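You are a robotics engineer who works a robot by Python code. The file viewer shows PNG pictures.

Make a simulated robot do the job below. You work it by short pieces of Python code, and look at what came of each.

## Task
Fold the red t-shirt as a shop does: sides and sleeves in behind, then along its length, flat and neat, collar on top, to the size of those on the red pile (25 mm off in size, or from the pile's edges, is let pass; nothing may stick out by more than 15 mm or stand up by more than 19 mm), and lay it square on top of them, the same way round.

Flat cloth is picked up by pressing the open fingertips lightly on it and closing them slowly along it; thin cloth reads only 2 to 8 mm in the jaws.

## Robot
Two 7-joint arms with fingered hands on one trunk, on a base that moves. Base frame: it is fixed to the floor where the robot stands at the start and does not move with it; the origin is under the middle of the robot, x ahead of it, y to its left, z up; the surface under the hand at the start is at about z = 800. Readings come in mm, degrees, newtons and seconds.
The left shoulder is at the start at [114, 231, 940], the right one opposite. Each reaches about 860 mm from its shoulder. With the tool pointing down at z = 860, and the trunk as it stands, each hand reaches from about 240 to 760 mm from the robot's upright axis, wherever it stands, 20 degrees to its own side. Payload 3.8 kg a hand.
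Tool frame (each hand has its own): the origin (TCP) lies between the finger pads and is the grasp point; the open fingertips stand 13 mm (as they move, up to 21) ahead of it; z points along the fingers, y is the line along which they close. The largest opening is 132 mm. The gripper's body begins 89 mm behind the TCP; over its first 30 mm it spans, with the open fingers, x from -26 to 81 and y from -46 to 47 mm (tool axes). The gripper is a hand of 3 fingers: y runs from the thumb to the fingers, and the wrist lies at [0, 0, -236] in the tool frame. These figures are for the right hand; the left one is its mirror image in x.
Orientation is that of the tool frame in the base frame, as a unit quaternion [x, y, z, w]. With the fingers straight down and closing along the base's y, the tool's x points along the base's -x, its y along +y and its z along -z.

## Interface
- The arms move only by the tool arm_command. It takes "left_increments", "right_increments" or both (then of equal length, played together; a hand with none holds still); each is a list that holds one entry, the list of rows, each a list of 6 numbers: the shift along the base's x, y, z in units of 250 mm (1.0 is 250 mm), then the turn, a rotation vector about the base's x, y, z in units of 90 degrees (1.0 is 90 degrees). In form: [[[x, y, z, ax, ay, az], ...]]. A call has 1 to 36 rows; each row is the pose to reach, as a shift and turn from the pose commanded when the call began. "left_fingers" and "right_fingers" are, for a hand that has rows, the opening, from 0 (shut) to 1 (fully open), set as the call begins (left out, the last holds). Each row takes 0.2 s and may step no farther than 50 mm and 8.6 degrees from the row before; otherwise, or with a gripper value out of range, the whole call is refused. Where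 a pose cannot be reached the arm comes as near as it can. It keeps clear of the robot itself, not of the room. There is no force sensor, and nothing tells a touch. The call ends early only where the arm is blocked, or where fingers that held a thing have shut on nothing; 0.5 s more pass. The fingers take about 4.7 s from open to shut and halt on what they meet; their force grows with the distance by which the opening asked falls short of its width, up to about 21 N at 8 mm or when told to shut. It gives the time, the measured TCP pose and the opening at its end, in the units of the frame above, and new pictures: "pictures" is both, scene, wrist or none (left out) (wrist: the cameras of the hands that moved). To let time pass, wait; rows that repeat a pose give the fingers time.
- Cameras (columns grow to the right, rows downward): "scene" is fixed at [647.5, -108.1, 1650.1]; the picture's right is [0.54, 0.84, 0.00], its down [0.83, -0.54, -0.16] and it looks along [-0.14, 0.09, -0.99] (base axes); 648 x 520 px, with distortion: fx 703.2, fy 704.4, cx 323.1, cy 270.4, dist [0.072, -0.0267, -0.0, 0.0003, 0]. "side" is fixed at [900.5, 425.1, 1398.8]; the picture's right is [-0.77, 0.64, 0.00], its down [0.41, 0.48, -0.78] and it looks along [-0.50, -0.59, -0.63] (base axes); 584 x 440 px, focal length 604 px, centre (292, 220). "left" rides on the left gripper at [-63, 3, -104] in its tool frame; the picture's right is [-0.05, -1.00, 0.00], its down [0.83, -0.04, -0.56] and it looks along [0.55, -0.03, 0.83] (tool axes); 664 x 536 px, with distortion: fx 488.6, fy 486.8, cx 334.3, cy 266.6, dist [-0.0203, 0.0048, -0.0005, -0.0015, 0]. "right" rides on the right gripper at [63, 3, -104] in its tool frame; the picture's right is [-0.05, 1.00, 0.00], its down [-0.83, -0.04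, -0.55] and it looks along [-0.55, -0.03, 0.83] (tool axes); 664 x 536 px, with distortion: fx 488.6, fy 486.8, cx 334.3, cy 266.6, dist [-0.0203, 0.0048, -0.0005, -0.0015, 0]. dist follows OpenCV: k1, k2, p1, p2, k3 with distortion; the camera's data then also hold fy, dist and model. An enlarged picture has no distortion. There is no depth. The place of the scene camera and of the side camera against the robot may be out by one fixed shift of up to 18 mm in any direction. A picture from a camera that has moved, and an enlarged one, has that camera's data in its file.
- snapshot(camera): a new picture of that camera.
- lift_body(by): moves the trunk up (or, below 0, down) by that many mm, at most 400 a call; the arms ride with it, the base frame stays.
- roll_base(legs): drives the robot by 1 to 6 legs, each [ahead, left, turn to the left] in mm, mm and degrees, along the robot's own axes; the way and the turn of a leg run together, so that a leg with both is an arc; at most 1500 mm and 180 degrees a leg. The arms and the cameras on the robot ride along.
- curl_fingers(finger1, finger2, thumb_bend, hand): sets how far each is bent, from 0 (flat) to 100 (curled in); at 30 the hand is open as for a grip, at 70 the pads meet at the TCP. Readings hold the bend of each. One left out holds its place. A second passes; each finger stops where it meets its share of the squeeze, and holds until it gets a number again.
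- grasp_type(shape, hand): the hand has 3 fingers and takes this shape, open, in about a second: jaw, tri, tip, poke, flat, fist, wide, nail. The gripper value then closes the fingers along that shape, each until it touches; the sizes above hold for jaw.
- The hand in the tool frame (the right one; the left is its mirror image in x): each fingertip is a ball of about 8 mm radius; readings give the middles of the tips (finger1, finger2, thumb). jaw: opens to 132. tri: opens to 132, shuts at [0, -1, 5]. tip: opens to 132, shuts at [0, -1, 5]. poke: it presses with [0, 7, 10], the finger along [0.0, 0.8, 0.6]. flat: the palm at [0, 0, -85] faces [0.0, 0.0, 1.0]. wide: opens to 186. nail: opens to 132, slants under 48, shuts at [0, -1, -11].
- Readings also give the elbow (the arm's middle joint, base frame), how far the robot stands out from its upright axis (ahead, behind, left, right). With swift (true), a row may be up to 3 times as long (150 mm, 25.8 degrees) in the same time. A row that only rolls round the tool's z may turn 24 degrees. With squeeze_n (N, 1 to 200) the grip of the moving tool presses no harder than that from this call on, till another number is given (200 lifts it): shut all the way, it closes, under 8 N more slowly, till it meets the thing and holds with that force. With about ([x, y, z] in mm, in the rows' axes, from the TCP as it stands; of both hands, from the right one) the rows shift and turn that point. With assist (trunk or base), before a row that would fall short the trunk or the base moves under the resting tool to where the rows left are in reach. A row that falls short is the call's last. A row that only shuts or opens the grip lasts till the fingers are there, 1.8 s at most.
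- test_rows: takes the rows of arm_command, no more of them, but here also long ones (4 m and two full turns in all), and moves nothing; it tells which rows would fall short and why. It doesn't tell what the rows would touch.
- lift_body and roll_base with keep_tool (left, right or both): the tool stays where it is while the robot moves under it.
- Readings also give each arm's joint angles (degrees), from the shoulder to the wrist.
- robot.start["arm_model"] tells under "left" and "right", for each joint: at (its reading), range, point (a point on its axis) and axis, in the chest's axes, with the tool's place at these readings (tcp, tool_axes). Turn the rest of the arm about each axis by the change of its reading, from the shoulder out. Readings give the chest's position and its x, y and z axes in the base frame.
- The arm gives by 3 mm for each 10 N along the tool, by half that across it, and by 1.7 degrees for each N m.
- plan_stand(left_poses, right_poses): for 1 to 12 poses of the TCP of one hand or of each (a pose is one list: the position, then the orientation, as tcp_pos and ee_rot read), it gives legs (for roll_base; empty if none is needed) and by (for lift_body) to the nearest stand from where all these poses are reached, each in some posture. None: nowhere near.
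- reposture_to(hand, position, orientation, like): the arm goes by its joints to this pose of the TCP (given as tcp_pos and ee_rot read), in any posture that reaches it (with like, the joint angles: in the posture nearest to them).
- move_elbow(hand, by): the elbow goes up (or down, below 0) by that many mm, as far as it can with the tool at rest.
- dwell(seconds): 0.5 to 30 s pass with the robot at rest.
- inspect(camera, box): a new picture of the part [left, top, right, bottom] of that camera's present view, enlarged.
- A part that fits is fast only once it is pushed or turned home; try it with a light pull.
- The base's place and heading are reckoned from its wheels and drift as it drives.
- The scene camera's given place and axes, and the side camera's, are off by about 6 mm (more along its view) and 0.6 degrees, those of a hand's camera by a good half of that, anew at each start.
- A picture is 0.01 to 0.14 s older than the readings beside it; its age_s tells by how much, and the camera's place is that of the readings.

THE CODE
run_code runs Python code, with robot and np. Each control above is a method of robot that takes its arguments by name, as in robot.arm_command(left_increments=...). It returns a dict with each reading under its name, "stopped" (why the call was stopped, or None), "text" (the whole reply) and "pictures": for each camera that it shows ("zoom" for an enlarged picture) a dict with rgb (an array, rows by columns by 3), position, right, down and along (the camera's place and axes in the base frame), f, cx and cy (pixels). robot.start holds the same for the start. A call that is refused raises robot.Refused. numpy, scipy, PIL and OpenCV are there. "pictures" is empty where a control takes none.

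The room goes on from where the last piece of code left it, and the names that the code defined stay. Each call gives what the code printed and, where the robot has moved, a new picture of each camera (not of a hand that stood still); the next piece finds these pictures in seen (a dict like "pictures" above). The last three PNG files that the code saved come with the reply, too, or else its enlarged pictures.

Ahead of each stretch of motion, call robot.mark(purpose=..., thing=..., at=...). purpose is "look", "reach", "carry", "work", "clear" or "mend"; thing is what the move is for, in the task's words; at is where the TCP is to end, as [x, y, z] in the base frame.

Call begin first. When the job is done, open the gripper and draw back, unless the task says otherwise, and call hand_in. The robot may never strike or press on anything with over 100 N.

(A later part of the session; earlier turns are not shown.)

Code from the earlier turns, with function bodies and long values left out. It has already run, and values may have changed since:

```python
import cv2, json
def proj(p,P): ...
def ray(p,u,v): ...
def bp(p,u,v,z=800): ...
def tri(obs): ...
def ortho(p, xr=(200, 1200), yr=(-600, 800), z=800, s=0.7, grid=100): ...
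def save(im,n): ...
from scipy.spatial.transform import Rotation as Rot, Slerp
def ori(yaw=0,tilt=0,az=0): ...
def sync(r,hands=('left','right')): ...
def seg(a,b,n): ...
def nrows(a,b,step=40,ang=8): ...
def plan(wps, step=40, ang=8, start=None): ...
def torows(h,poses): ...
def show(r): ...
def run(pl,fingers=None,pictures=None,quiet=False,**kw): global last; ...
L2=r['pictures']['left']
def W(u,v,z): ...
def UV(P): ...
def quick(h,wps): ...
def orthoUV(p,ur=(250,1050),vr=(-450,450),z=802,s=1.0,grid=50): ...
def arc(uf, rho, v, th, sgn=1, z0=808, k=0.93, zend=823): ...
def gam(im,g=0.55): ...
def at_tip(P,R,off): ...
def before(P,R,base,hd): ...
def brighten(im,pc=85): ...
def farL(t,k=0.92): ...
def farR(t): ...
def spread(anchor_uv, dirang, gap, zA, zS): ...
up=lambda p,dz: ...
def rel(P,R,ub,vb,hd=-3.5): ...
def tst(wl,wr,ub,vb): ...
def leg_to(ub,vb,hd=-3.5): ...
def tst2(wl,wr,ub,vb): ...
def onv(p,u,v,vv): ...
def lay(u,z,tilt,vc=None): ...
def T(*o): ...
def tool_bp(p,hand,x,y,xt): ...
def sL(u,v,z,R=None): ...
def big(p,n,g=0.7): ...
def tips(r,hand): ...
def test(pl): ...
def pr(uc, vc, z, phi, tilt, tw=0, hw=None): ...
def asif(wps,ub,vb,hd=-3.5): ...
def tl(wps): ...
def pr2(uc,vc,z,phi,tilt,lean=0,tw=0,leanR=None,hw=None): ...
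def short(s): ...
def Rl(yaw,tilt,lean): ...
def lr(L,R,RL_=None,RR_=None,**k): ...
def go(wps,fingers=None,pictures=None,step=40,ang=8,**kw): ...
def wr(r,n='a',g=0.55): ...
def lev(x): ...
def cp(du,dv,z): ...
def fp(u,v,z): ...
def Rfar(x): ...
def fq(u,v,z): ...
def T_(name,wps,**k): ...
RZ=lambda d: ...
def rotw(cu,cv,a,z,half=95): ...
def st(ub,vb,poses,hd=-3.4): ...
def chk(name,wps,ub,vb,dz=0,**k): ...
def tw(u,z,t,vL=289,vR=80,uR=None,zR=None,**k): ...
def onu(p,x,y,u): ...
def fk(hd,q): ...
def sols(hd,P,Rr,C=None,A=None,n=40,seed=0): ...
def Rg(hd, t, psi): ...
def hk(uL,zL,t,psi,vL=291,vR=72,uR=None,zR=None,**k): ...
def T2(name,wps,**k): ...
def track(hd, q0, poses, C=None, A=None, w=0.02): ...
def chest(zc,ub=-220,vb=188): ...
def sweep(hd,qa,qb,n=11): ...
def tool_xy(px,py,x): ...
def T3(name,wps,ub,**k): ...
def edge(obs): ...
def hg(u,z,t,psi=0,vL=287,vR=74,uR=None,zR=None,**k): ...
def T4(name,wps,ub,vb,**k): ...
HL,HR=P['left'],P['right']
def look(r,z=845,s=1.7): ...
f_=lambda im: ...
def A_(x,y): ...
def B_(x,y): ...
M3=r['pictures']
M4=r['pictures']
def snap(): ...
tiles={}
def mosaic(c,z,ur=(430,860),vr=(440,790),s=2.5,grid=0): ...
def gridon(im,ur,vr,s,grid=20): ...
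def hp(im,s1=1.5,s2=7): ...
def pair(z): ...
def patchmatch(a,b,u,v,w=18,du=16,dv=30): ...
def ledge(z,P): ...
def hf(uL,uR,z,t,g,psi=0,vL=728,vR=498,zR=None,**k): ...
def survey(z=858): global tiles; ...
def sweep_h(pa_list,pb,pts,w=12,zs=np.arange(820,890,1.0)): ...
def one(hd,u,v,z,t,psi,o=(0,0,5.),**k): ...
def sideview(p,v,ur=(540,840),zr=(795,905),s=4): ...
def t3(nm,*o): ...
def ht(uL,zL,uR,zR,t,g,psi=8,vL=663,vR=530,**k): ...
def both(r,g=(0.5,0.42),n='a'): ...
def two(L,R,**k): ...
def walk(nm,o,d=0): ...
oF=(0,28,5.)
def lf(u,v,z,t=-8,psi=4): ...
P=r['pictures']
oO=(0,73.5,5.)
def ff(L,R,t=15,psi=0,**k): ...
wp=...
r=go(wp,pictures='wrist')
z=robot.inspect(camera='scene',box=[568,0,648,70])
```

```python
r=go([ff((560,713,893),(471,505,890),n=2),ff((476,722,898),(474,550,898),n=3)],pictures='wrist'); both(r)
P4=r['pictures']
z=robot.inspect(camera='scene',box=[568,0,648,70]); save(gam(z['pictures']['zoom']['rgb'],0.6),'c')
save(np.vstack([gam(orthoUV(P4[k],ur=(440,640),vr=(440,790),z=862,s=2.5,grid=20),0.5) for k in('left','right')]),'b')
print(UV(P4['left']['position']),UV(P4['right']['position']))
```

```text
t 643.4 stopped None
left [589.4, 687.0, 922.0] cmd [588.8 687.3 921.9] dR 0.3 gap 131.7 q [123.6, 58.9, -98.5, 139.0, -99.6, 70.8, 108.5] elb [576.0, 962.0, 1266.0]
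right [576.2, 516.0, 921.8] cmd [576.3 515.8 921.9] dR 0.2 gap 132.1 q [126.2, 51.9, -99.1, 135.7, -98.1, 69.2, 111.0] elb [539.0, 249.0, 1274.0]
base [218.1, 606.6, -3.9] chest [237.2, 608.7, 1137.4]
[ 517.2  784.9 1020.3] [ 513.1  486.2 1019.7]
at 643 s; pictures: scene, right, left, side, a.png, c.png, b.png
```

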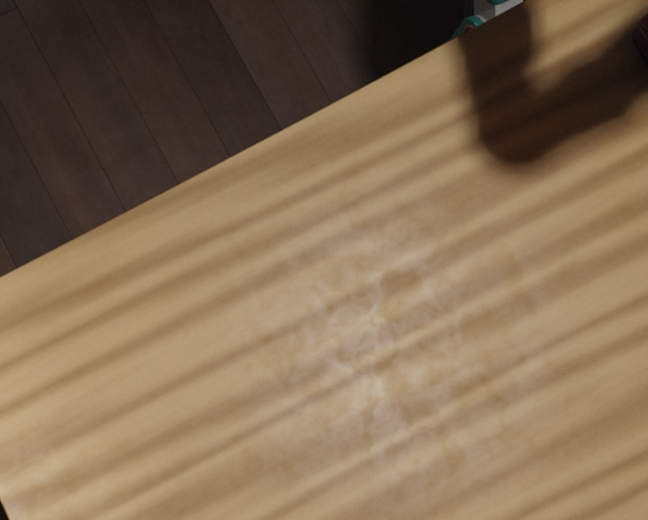

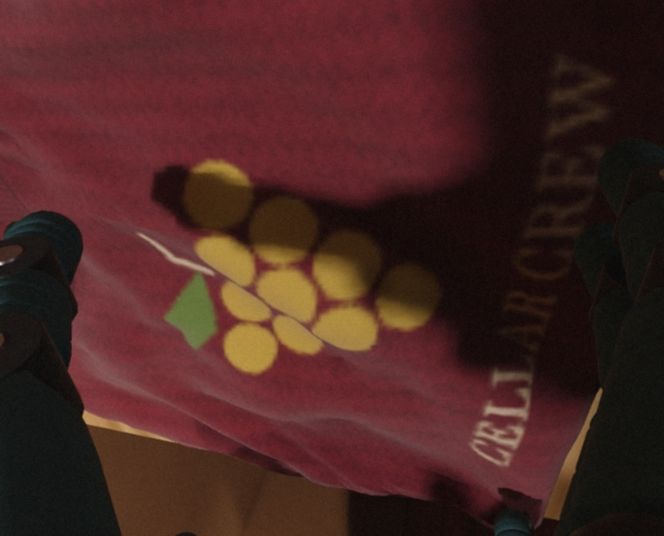

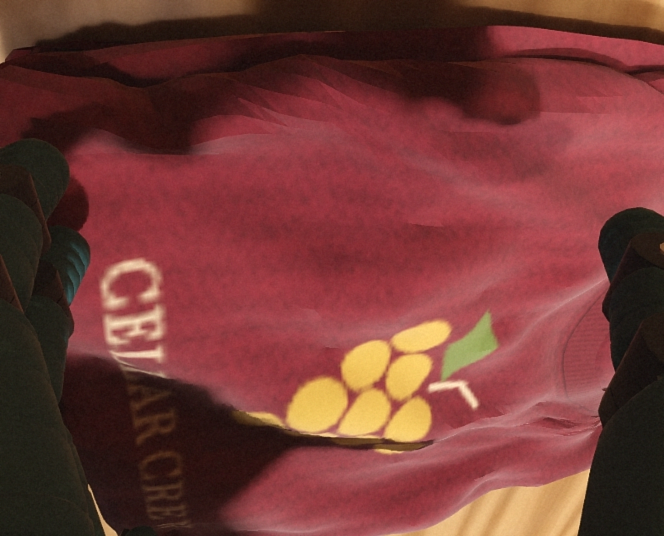

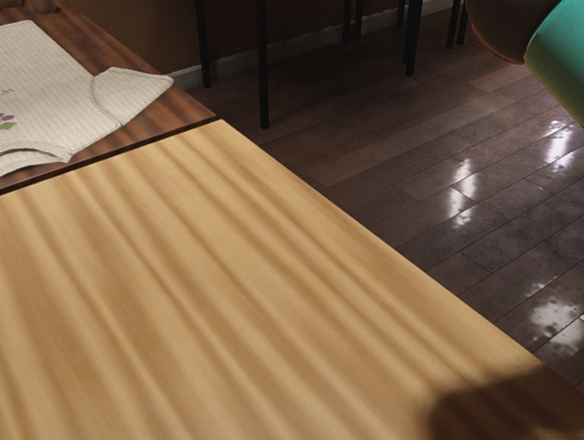

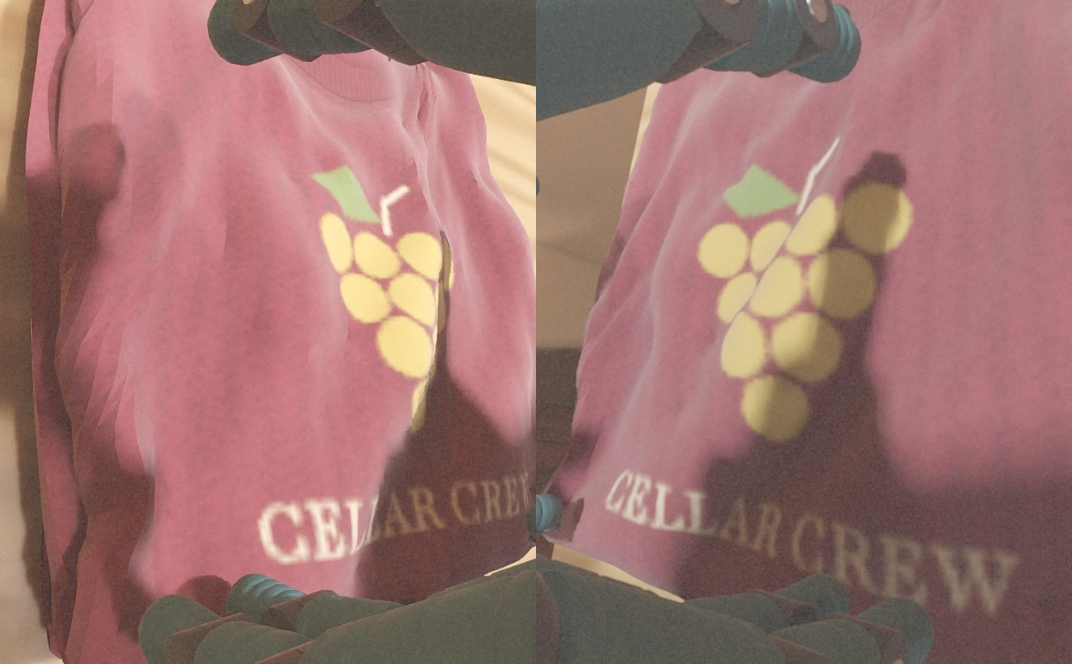

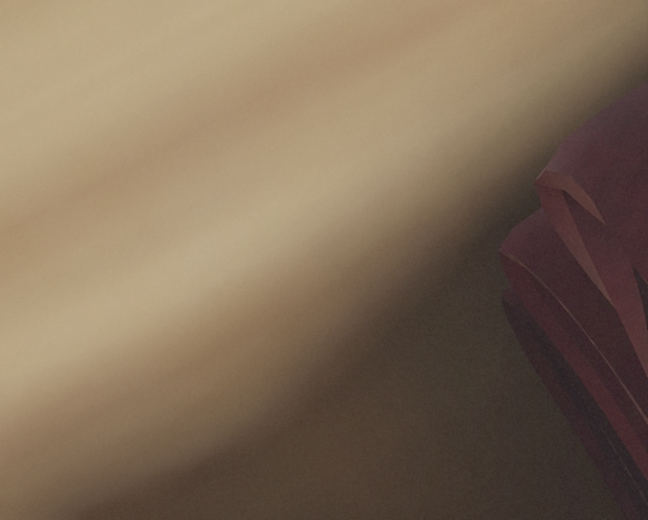

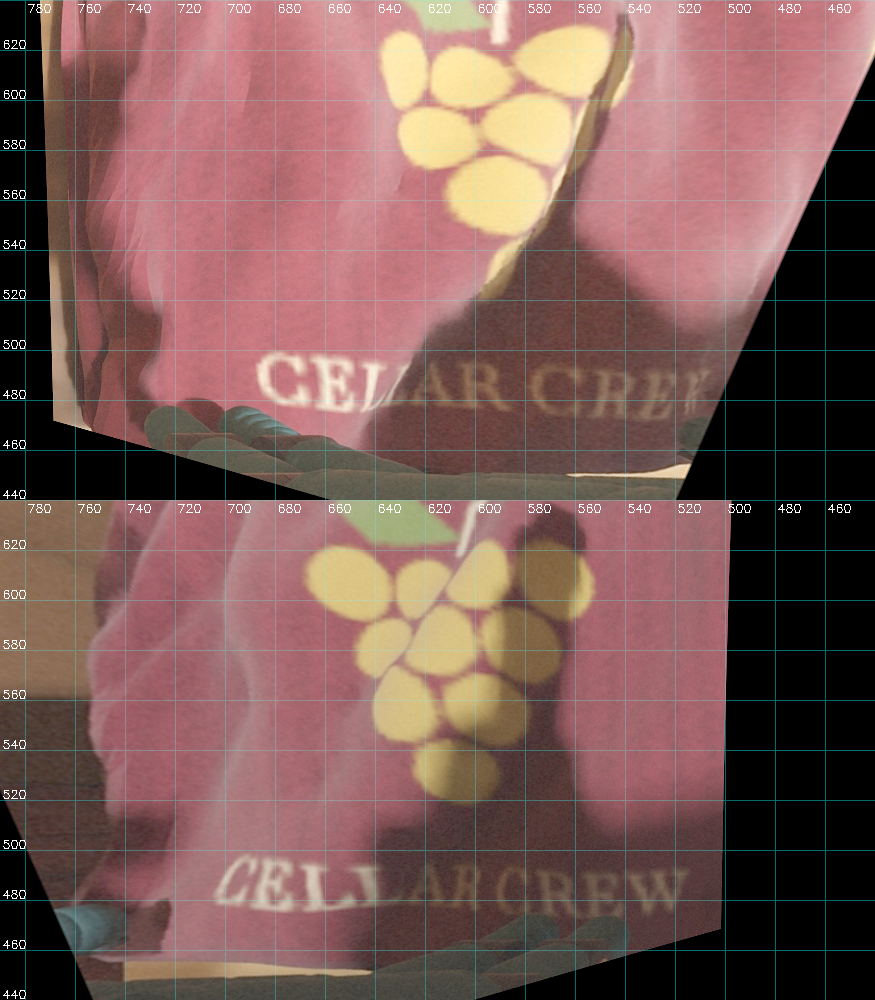

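```python
def pat(L,R,zL,zR,up=886,t=15,psi=0,du=-3):
    # down, short hold, up again
    return [ff((L[0]-du,L[1],max(zL+12,862)),(R[0]-du,R[1],max(zR+12,862)),t,psi,n=2),ff((*L,zL),(*R,zR),t,psi,n=2),ff((*L,zL),(*R,zR),t,psi,n=1),ff((*L,up),(*R,up),t,psi,n=2)]
wp=pat((471,722),(470,550),850.5,849.5)+[ff((475,679,890),(478,520,890),n=2)]+pat((470,679),(495,518),849.5,852)
T2('x',wp)
wp2=[ff((474,636,890),(540,500,900),n=2)]
T2('y',wp+wp2)
r=go(wp,pictures='wrist'); both(r)
P4=r['pictures']
save(np.vstack([gam(orthoUV(P4[k],ur=(440,640),vr=(440,790),z=862,s=2.5,grid=20),0.5) for k in('left','right')]),'b')
print(UV(P4['left']['position']),UV(P4['right']['position']))
```

```text
x 16 | every row is in reach
y 18 | every row is in reach
t 647.1 stopped None
left [580.8, 644.8, 910.1] cmd [580.1 644.8 909.9] dR 0.3 gap 131.3 q [123.4, 49.1, -97.5, 134.9, -99.8, 71.4, 114.4] elb [596.0, 911.0, 1259.0]
right [595.0, 483.2, 909.1] cmd [595.3 482.6 909.9] dR 0.2 gap 131.7 q [123.4, 58.0, -101.6, 135.1, -101.1, 67.6, 104.6] elb [527.0, 215.0, 1263.1]
base [218.1, 606.6, -3.9] chest [237.3, 608.9, 1137.1]
[ 511.5  742.  1008.6] [ 534.2  454.6 1007. ]
at 647 s; pictures: scene, right, left, side, a.png, b.png
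```

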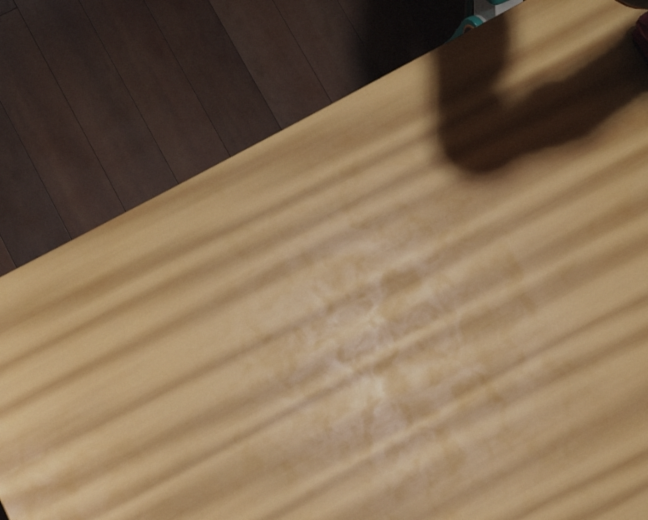

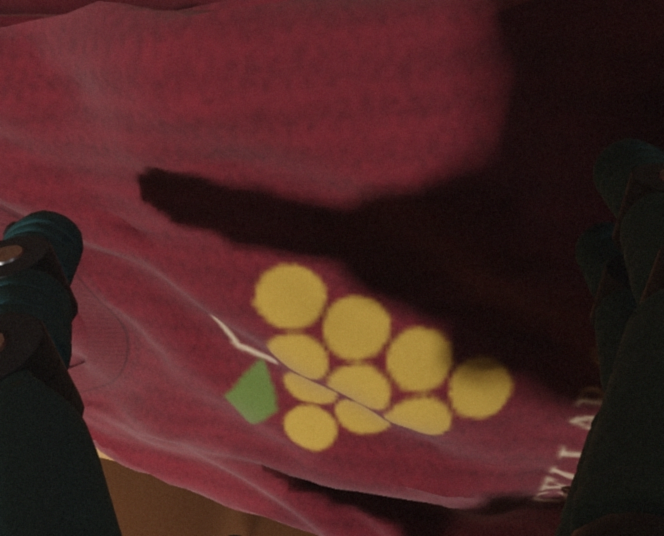

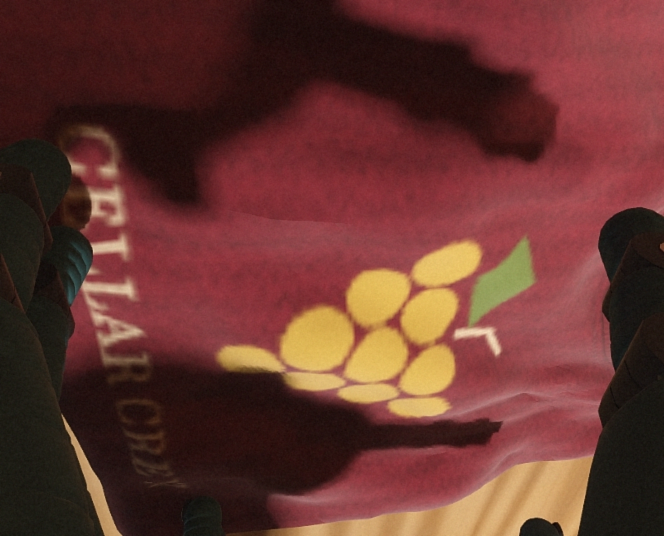

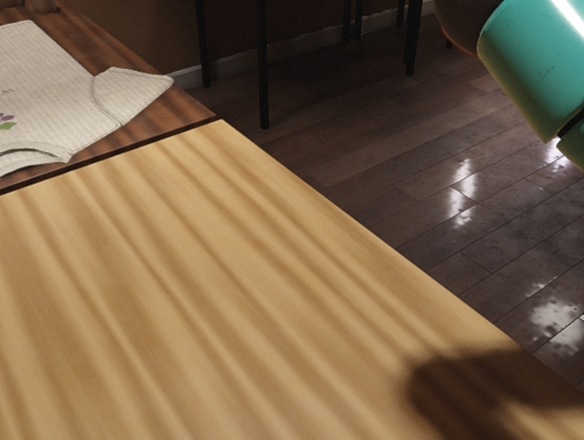

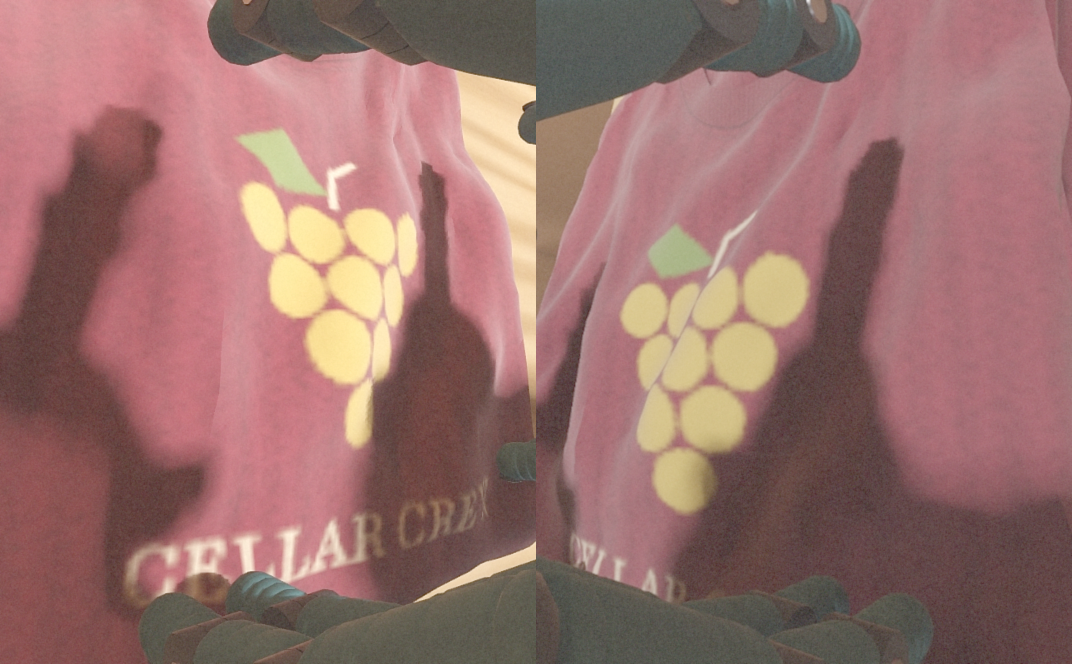

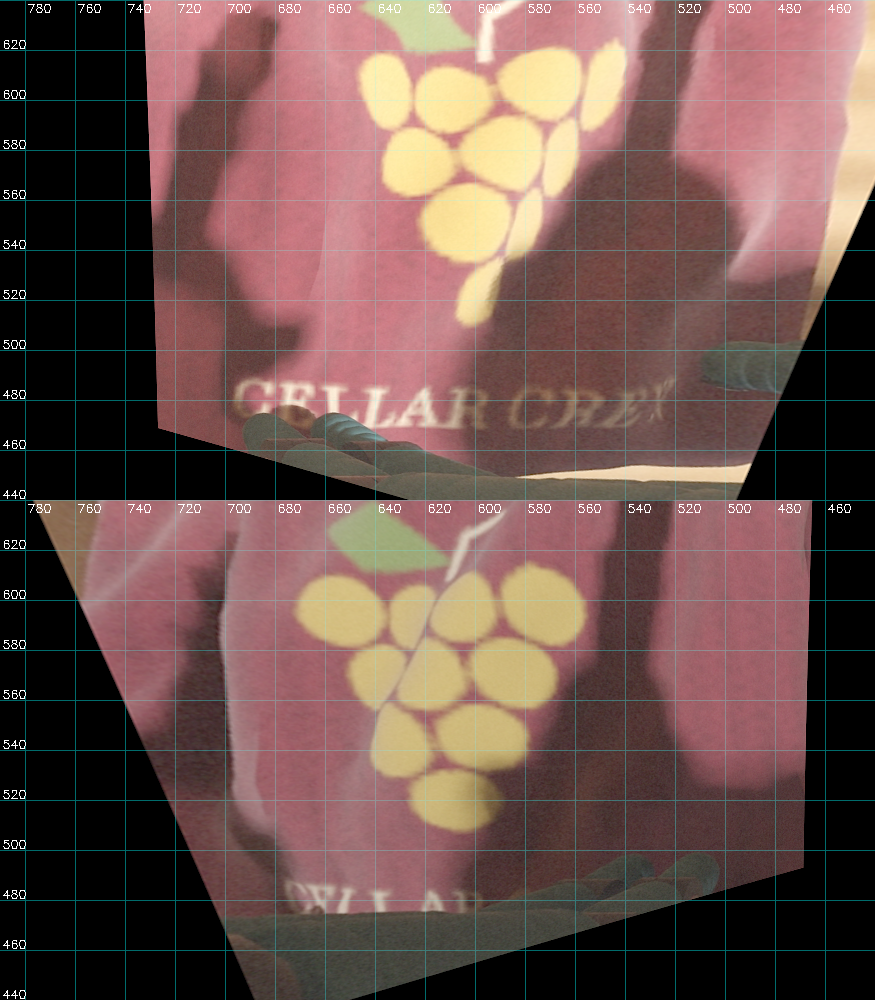

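```python
def hov(L,R,z=890,**k): return [ff((*L,z),(*R,z),**k)]
def pat2(L,R,zL,zR,up=888):
    return hov(L,R,up)+[ff((*L,(zL+up)/2-4),(*R,(zR+up)/2-4),n=1),ff((*L,zL),(*R,zR),n=2),ff((*L,zL),(*R,zR),n=1),ff((*L,up),(*R,up),n=2)]
wp=pat2((545,686),(565,503),859,857)+pat2((600,688),(618,503),861,860)+pat2((545,617),(735,500),857,856)
T2('x',wp)
r=go(wp)
wp=[dict(**one('left',583,600,888,15,0,oO),**one('right',640,420,960,5,10,oO),n=4)]
for (u_,v_,z_) in [(583,600,859),(622,586,860)]:
    wp+=[one('left',u_,v_,888,15,0,oO),one('left',u_,v_,870,15,0,oO,n=1),one('left',u_,v_,z_,15,0,oO,n=2),one('left',u_,v_,z_,15,0,oO,n=1),one('left',u_,v_,888,15,0,oO,n=2)]
wp+=[hg(625,1075,0,-8,750,470)]
T2('y',wp)
r=go(wp,pictures='wrist')
survey(862)
z=robot.inspect(camera='scene',box=[568,0,648,70]); save(gam(z['pictures']['zoom']['rgb'],0.6),'c')
```

```text
x 25 | every row is in reach
t 652.5 stopped None
left [651.1, 578.0, 912.0] cmd [651.2 578.3 911.9] dR 0.3 gap 132.1 q [123.0, 39.7, -96.1, 113.6, -94.6, 70.6, 101.8] elb [608.2, 860.1, 1246.0]
right [833.2, 450.6, 911.4] cmd [833.7 449.9 911.9] dR 0.2 gap 131.7 q [116.8, 47.2, -100.2, 80.1, -84.9, 64.0, 56.9] elb [561.0, 259.0, 1220.0]
base [218.1, 606.6, -3.9] chest [237.6, 608.8, 1136.4]
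y 26 | every row is in reach
t 658.1 stopped None
left [669.2, 710.1, 1080.0] cmd [ 669.6  709.8 1080. ] dR 0.3 gap 132.1 q [132.4, 59.7, -88.2, 103.0, -64.6, 95.5, 69.6] elb [557.1, 955.9, 1309.0]
right [652.0, 432.4, 1079.6] cmd [ 652.6  431.7 1080. ] dR 0.2 gap 131.7 q [135.5, 61.9, -93.2, 103.8, -63.6, 93.3, 65.9] elb [493.0, 213.0, 1319.8]
base [218.1, 606.6, -3.9] chest [237.1, 609.0, 1137.1]
[ 622.5  798.4 1190. ] [ 620.8  422.5 1189.7]
at 658 s; pictures: scene, right, left, side, a.png, b.png, c.png
```

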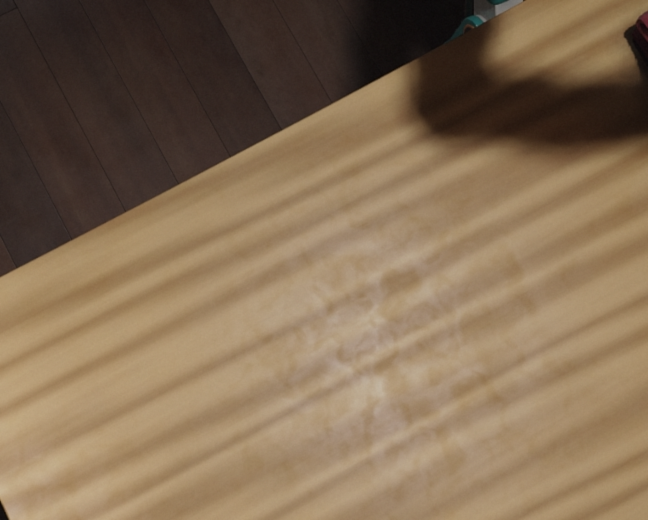

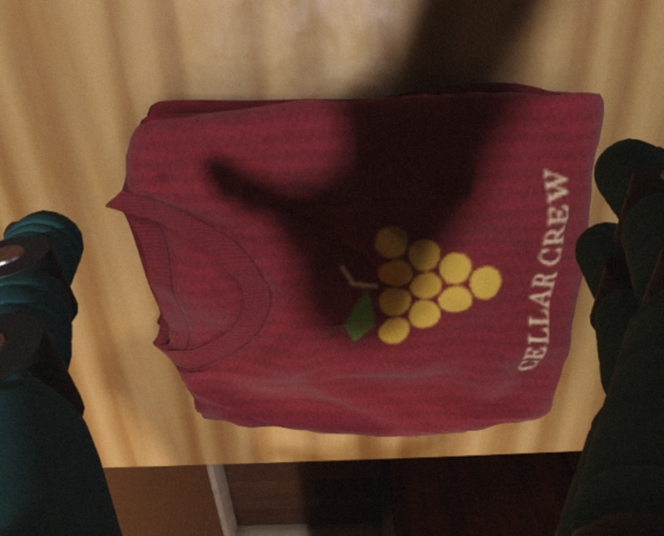

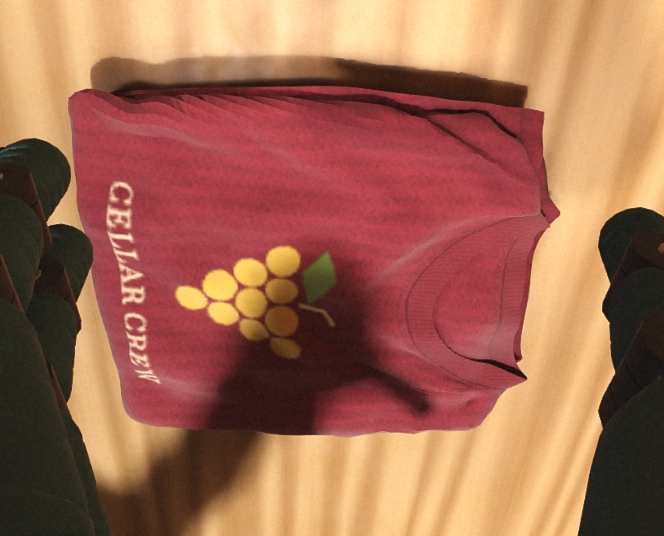

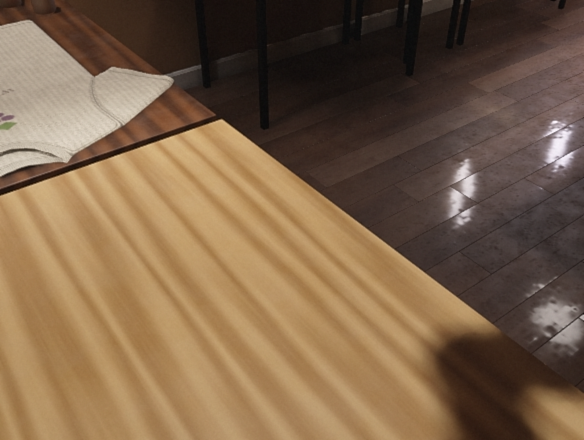

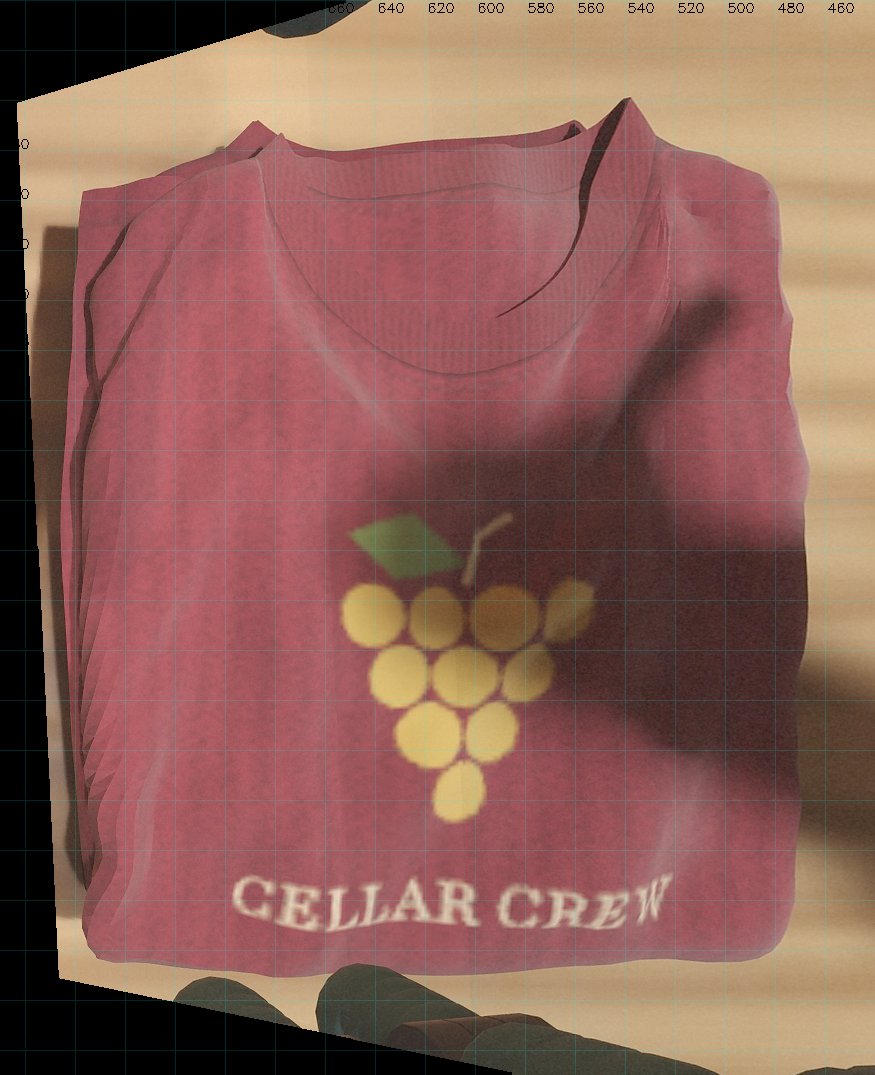

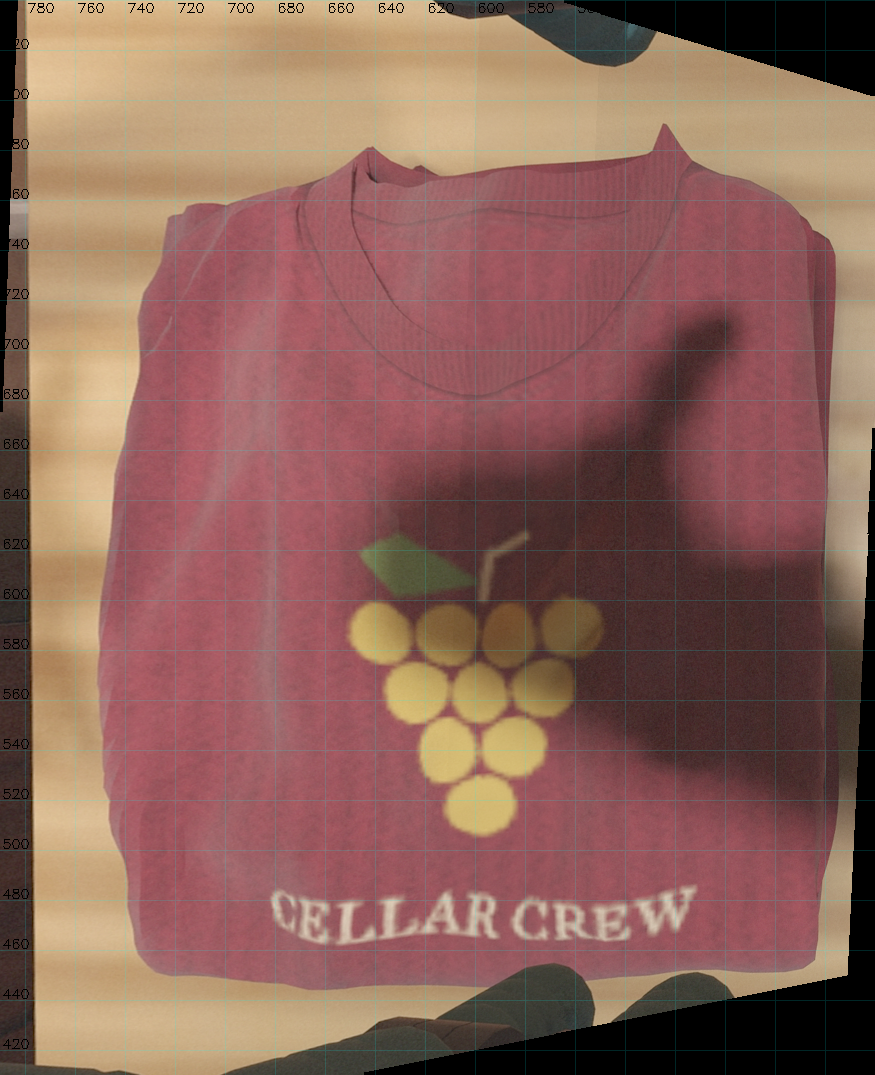

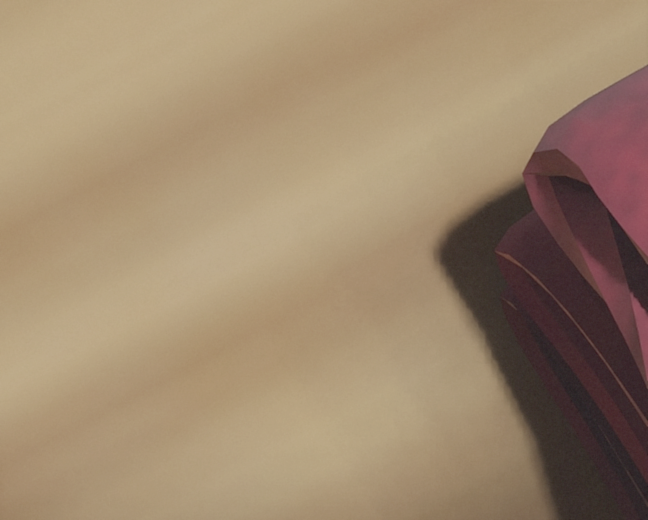

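```python
tilesC=tiles
def redmask(im):
    f=im.astype(np.float32)+1
    return (f[...,0]/f[...,1]>1.75)&(f[...,2]/f[...,1]>0.85)
def edges(im,ur,vr,s):
    m=cv2.morphologyEx(redmask(cv2.GaussianBlur(im,(0,0),1.2)).astype(np.uint8),cv2.MORPH_OPEN,np.ones((3,3),np.uint8))
    out={}
    for u in range(470,771,20):
        row=np.where(m[int((ur[1]-u)*s)])[0]
        out[u]=(vr[1]-row.min()/s,vr[1]-row.max()/s) if len(row) else (np.nan,np.nan)
    return out
ur=(410,840);vr=(440,790)
pile0=orthoUV(L2,ur=ur,vr=vr,z=834,s=2.5,grid=0)
e0=edges(pile0,ur,vr,2.5); eL=edges(mosaic('left',846,ur,vr),ur,vr,2.5); eR=edges(mosaic('right',846,ur,vr),ur,vr,2.5)
for u in e0: print(u,'pile at start %.0f %.0f w %.0f'%(*e0[u],e0[u][0]-e0[u][1]),'| now %.0f %.0f w %.0f'%(eL[u][0],eR[u][1],eL[u][0]-eR[u][1]))
save(gridon(gam(pile0,0.7),ur,vr,2.5),'a')
zl=robot.inspect(camera='left',box=[60,40,330,160])['pictures']['zoom'];zl2=robot.inspect(camera='left',box=[300,40,570,160])['pictures']['zoom']
zr=robot.inspect(camera='right',box=[350,40,620,160])['pictures']['zoom'];zr2=robot.inspect(camera='right',box=[110,40,380,160])['pictures']['zoom']
save(gam(np.vstack([np.hstack([zl['rgb'][100:440],zl2['rgb'][100:440]]),np.hstack([zr2['rgb'][100:440],zr['rgb'][100:440]])]),0.45),'b')
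```

```text
470 pile at start 753 480 w 273 | now 754 465 w 290
490 pile at start 756 479 w 277 | now 755 461 w 294
510 pile at start 755 478 w 276 | now 756 457 w 298
530 pile at start 754 479 w 275 | now 758 457 w 302
550 pile at start 753 480 w 273 | now 760 458 w 302
570 pile at start 754 480 w 274 | now 762 459 w 302
590 pile at start 755 477 w 278 | now 763 462 w 300
610 pile at start 755 478 w 278 | now 764 463 w 301
630 pile at start 756 477 w 280 | now 765 462 w 302
650 pile at start 758 474 w 284 | now 764 461 w 303
670 pile at start 760 473 w 287 | now 762 461 w 302
690 pile at start 760 473 w 287 | now 761 460 w 301
710 pile at start 760 474 w 286 | now 760 459 w 301
730 pile at start 760 473 w 287 | now 759 458 w 301
750 pile at start 760 472 w 288 | now 757 461 w 296
770 pile at start 759 474 w 286 | now 754 486 w 269
at 658 s; pictures: a.png, b.png
```

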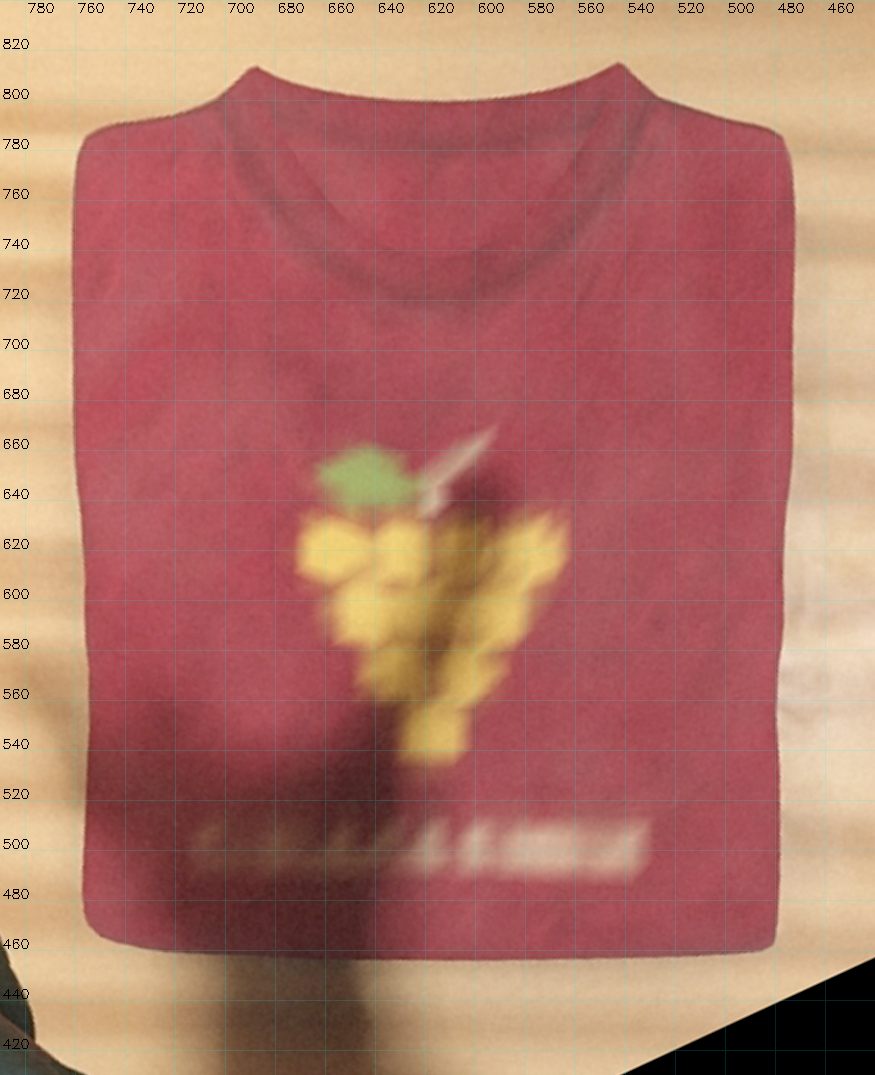

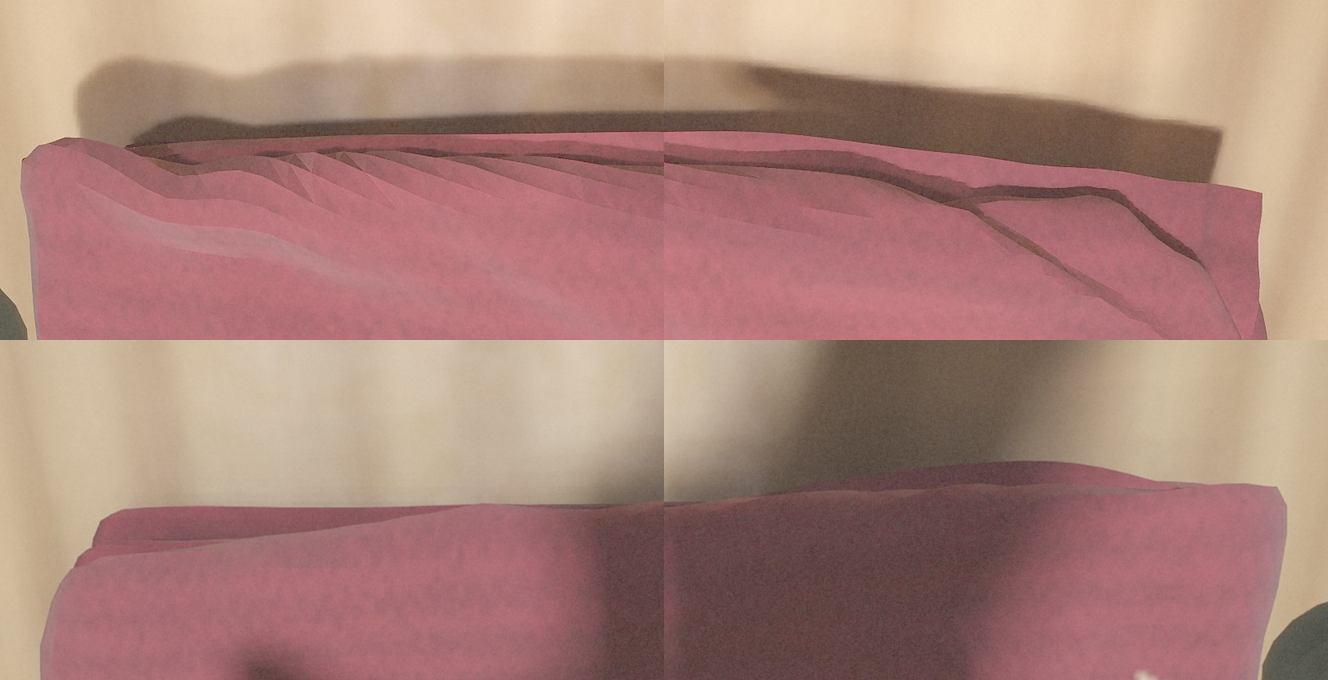

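```python
for nm,(a_,b_) in {'M3':(M3['left'],M3['right']),'M4':(M4['left'],M4['right']),'H':(HL,HR)}.items():
    a1_=edges(orthoUV(a_,ur=ur,vr=vr,z=828,s=2.5,grid=0),ur,vr,2.5); b1_=edges(orthoUV(b_,ur=ur,vr=vr,z=822,s=2.5,grid=0),ur,vr,2.5)
    print(nm,[(u,int(round(a1_[u][0])),int(round(b1_[u][1]))) for u in a1_ if u>=510 and np.isfinite(a1_[u][0]+b1_[u][1])])
ims=[gam(orthoUV(M3['left'],ur=(440,820),vr=(720,790),z=828,s=2.6,grid=10),0.55),gam(gridon(mosaic('left',846,(440,820),(720,790),2.6),(440,820),(720,790),2.6,10),0.55),gam(orthoUV(M3['right'],ur=(440,820),vr=(440,510),z=828,s=2.6,grid=10),0.55),gam(gridon(mosaic('right',846,(440,820),(440,510),2.6),(440,820),(440,510),2.6,10),0.55)]
save(np.hstack(ims),'a')
```

```text
M3 [(510, 747, 479), (530, 748, 479), (550, 750, 473), (570, 748, 472), (590, 748, 471), (610, 749, 470), (630, 750, 468), (650, 750, 468), (670, 749, 467), (690, 747, 467), (710, 743, 466), (730, 738, 465), (750, 734, 465), (770, 727, 471)]
M4 [(510, 754, 467), (530, 739, 462), (550, 752, 478), (570, 749, 472), (590, 750, 471), (610, 752, 470), (630, 752, 468), (650, 754, 468), (670, 753, 467), (690, 750, 467), (710, 748, 466), (730, 703, 513), (750, 640, 575)]
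H [(510, 730, 474), (530, 748, 479), (550, 750, 467), (570, 748, 465), (590, 749, 473), (610, 749, 470), (630, 750, 468), (650, 751, 467), (670, 750, 467), (690, 748, 466), (710, 743, 466), (730, 738, 464), (750, 735, 465), (770, 727, 472)]
at 658 s; pictures: a.png
```

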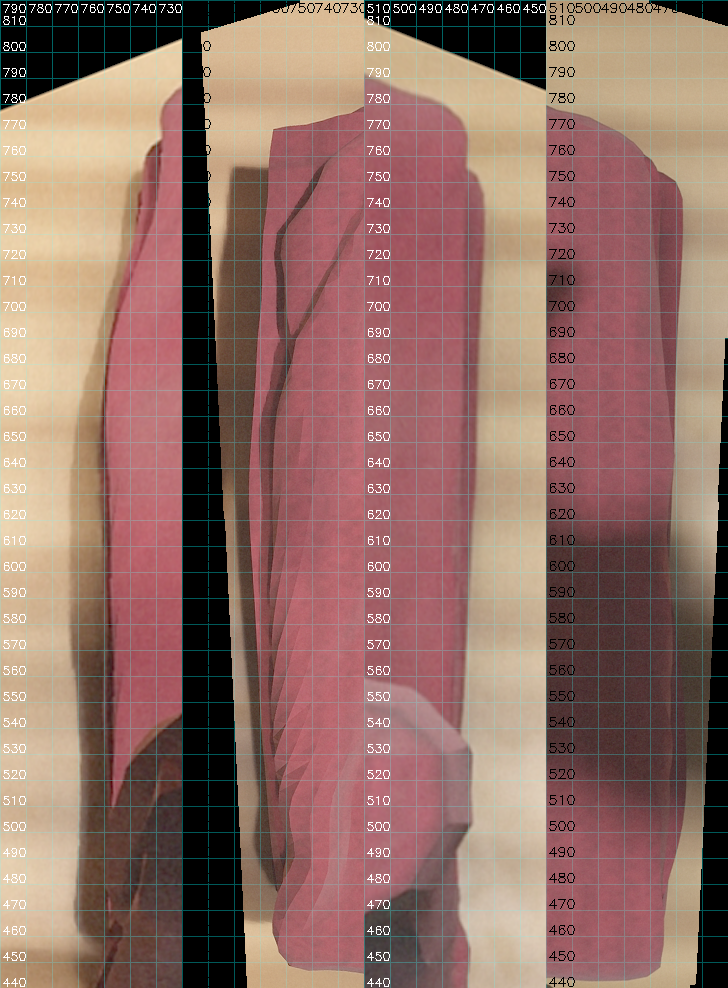

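```python
robot.mark(purpose='work',thing='red t-shirt (square its edges with the pile)',at=list(map(float,W(575,770,846))))
oG=(0,45,5.)
def side(hd,u,v,z,yaw=0,g=74,**k):
    s=1 if hd=='left' else -1
    R=Rot.from_euler('z',-s*(np.degrees(np.arctan2(12,g+16))+yaw),degrees=True)*Rg(hd,0,0)
    return dict({hd:at_tip(W(u,v,z),R,np.array([6.*s,0,4.5]))},**k)
wp=[dict(**one('left',716,712,930,14,3,oG),**side('right',580,440,960)),
    dict(**one('left',718,712,880,14,3,oG),**side('right',575,436,900),n=3),
    dict(**one('left',720,712,857.5,14,3,oG),**side('right',575,436,870),n=3),
    dict(**one('left',736,715,856.5,14,3,oG),**side('right',575,436,843),n=4)]
T2('x',wp)
r=go(wp,fingers={'left':0.57,'right':0.57},pictures='wrist'); both(r)
print(np.round(tips(r,'left'),1),np.round(tips(r,'right'),1))
P=r['pictures'];save(np.hstack([gam(orthoUV(P['left'],ur=(640,840),vr=(620,800),z=850,s=3.2,grid=10),0.5),gam(orthoUV(P['right'],ur=(480,680),vr=(400,560),z=845,s=3.2,grid=10),0.45)]),'b')
```

```text
x 15 | every row is in reach
t 661.6 stopped None
left [820.4, 666.1, 872.6] cmd [820.7 666.4 872.2] dR 0.3 gap 77.3 q [110.2, 47.6, -95.7, 85.7, -90.8, 62.6, 63.7] elb [610.1, 921.1, 1190.0]
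right [601.1, 394.8, 847.3] cmd [601.  394.1 847.5] dR 0.2 gap 75.5 q [111.3, 69.3, -104.3, 124.3, -91.0, 63.4, 68.4] elb [493.2, 150.9, 1216.9]
base [218.1, 606.5, -3.9] chest [236.7, 608.9, 1137.7]
[[735.1 726.9 854.7]
 [735.  702.8 857.9]
 [824.7 714.9 878.4]] [[532.5 413.1 841.7]
 [529.7 437.5 841.7]
 [622.6 436.9 843.6]]
at 662 s; pictures: scene, right, left, side, a.png, b.png
```

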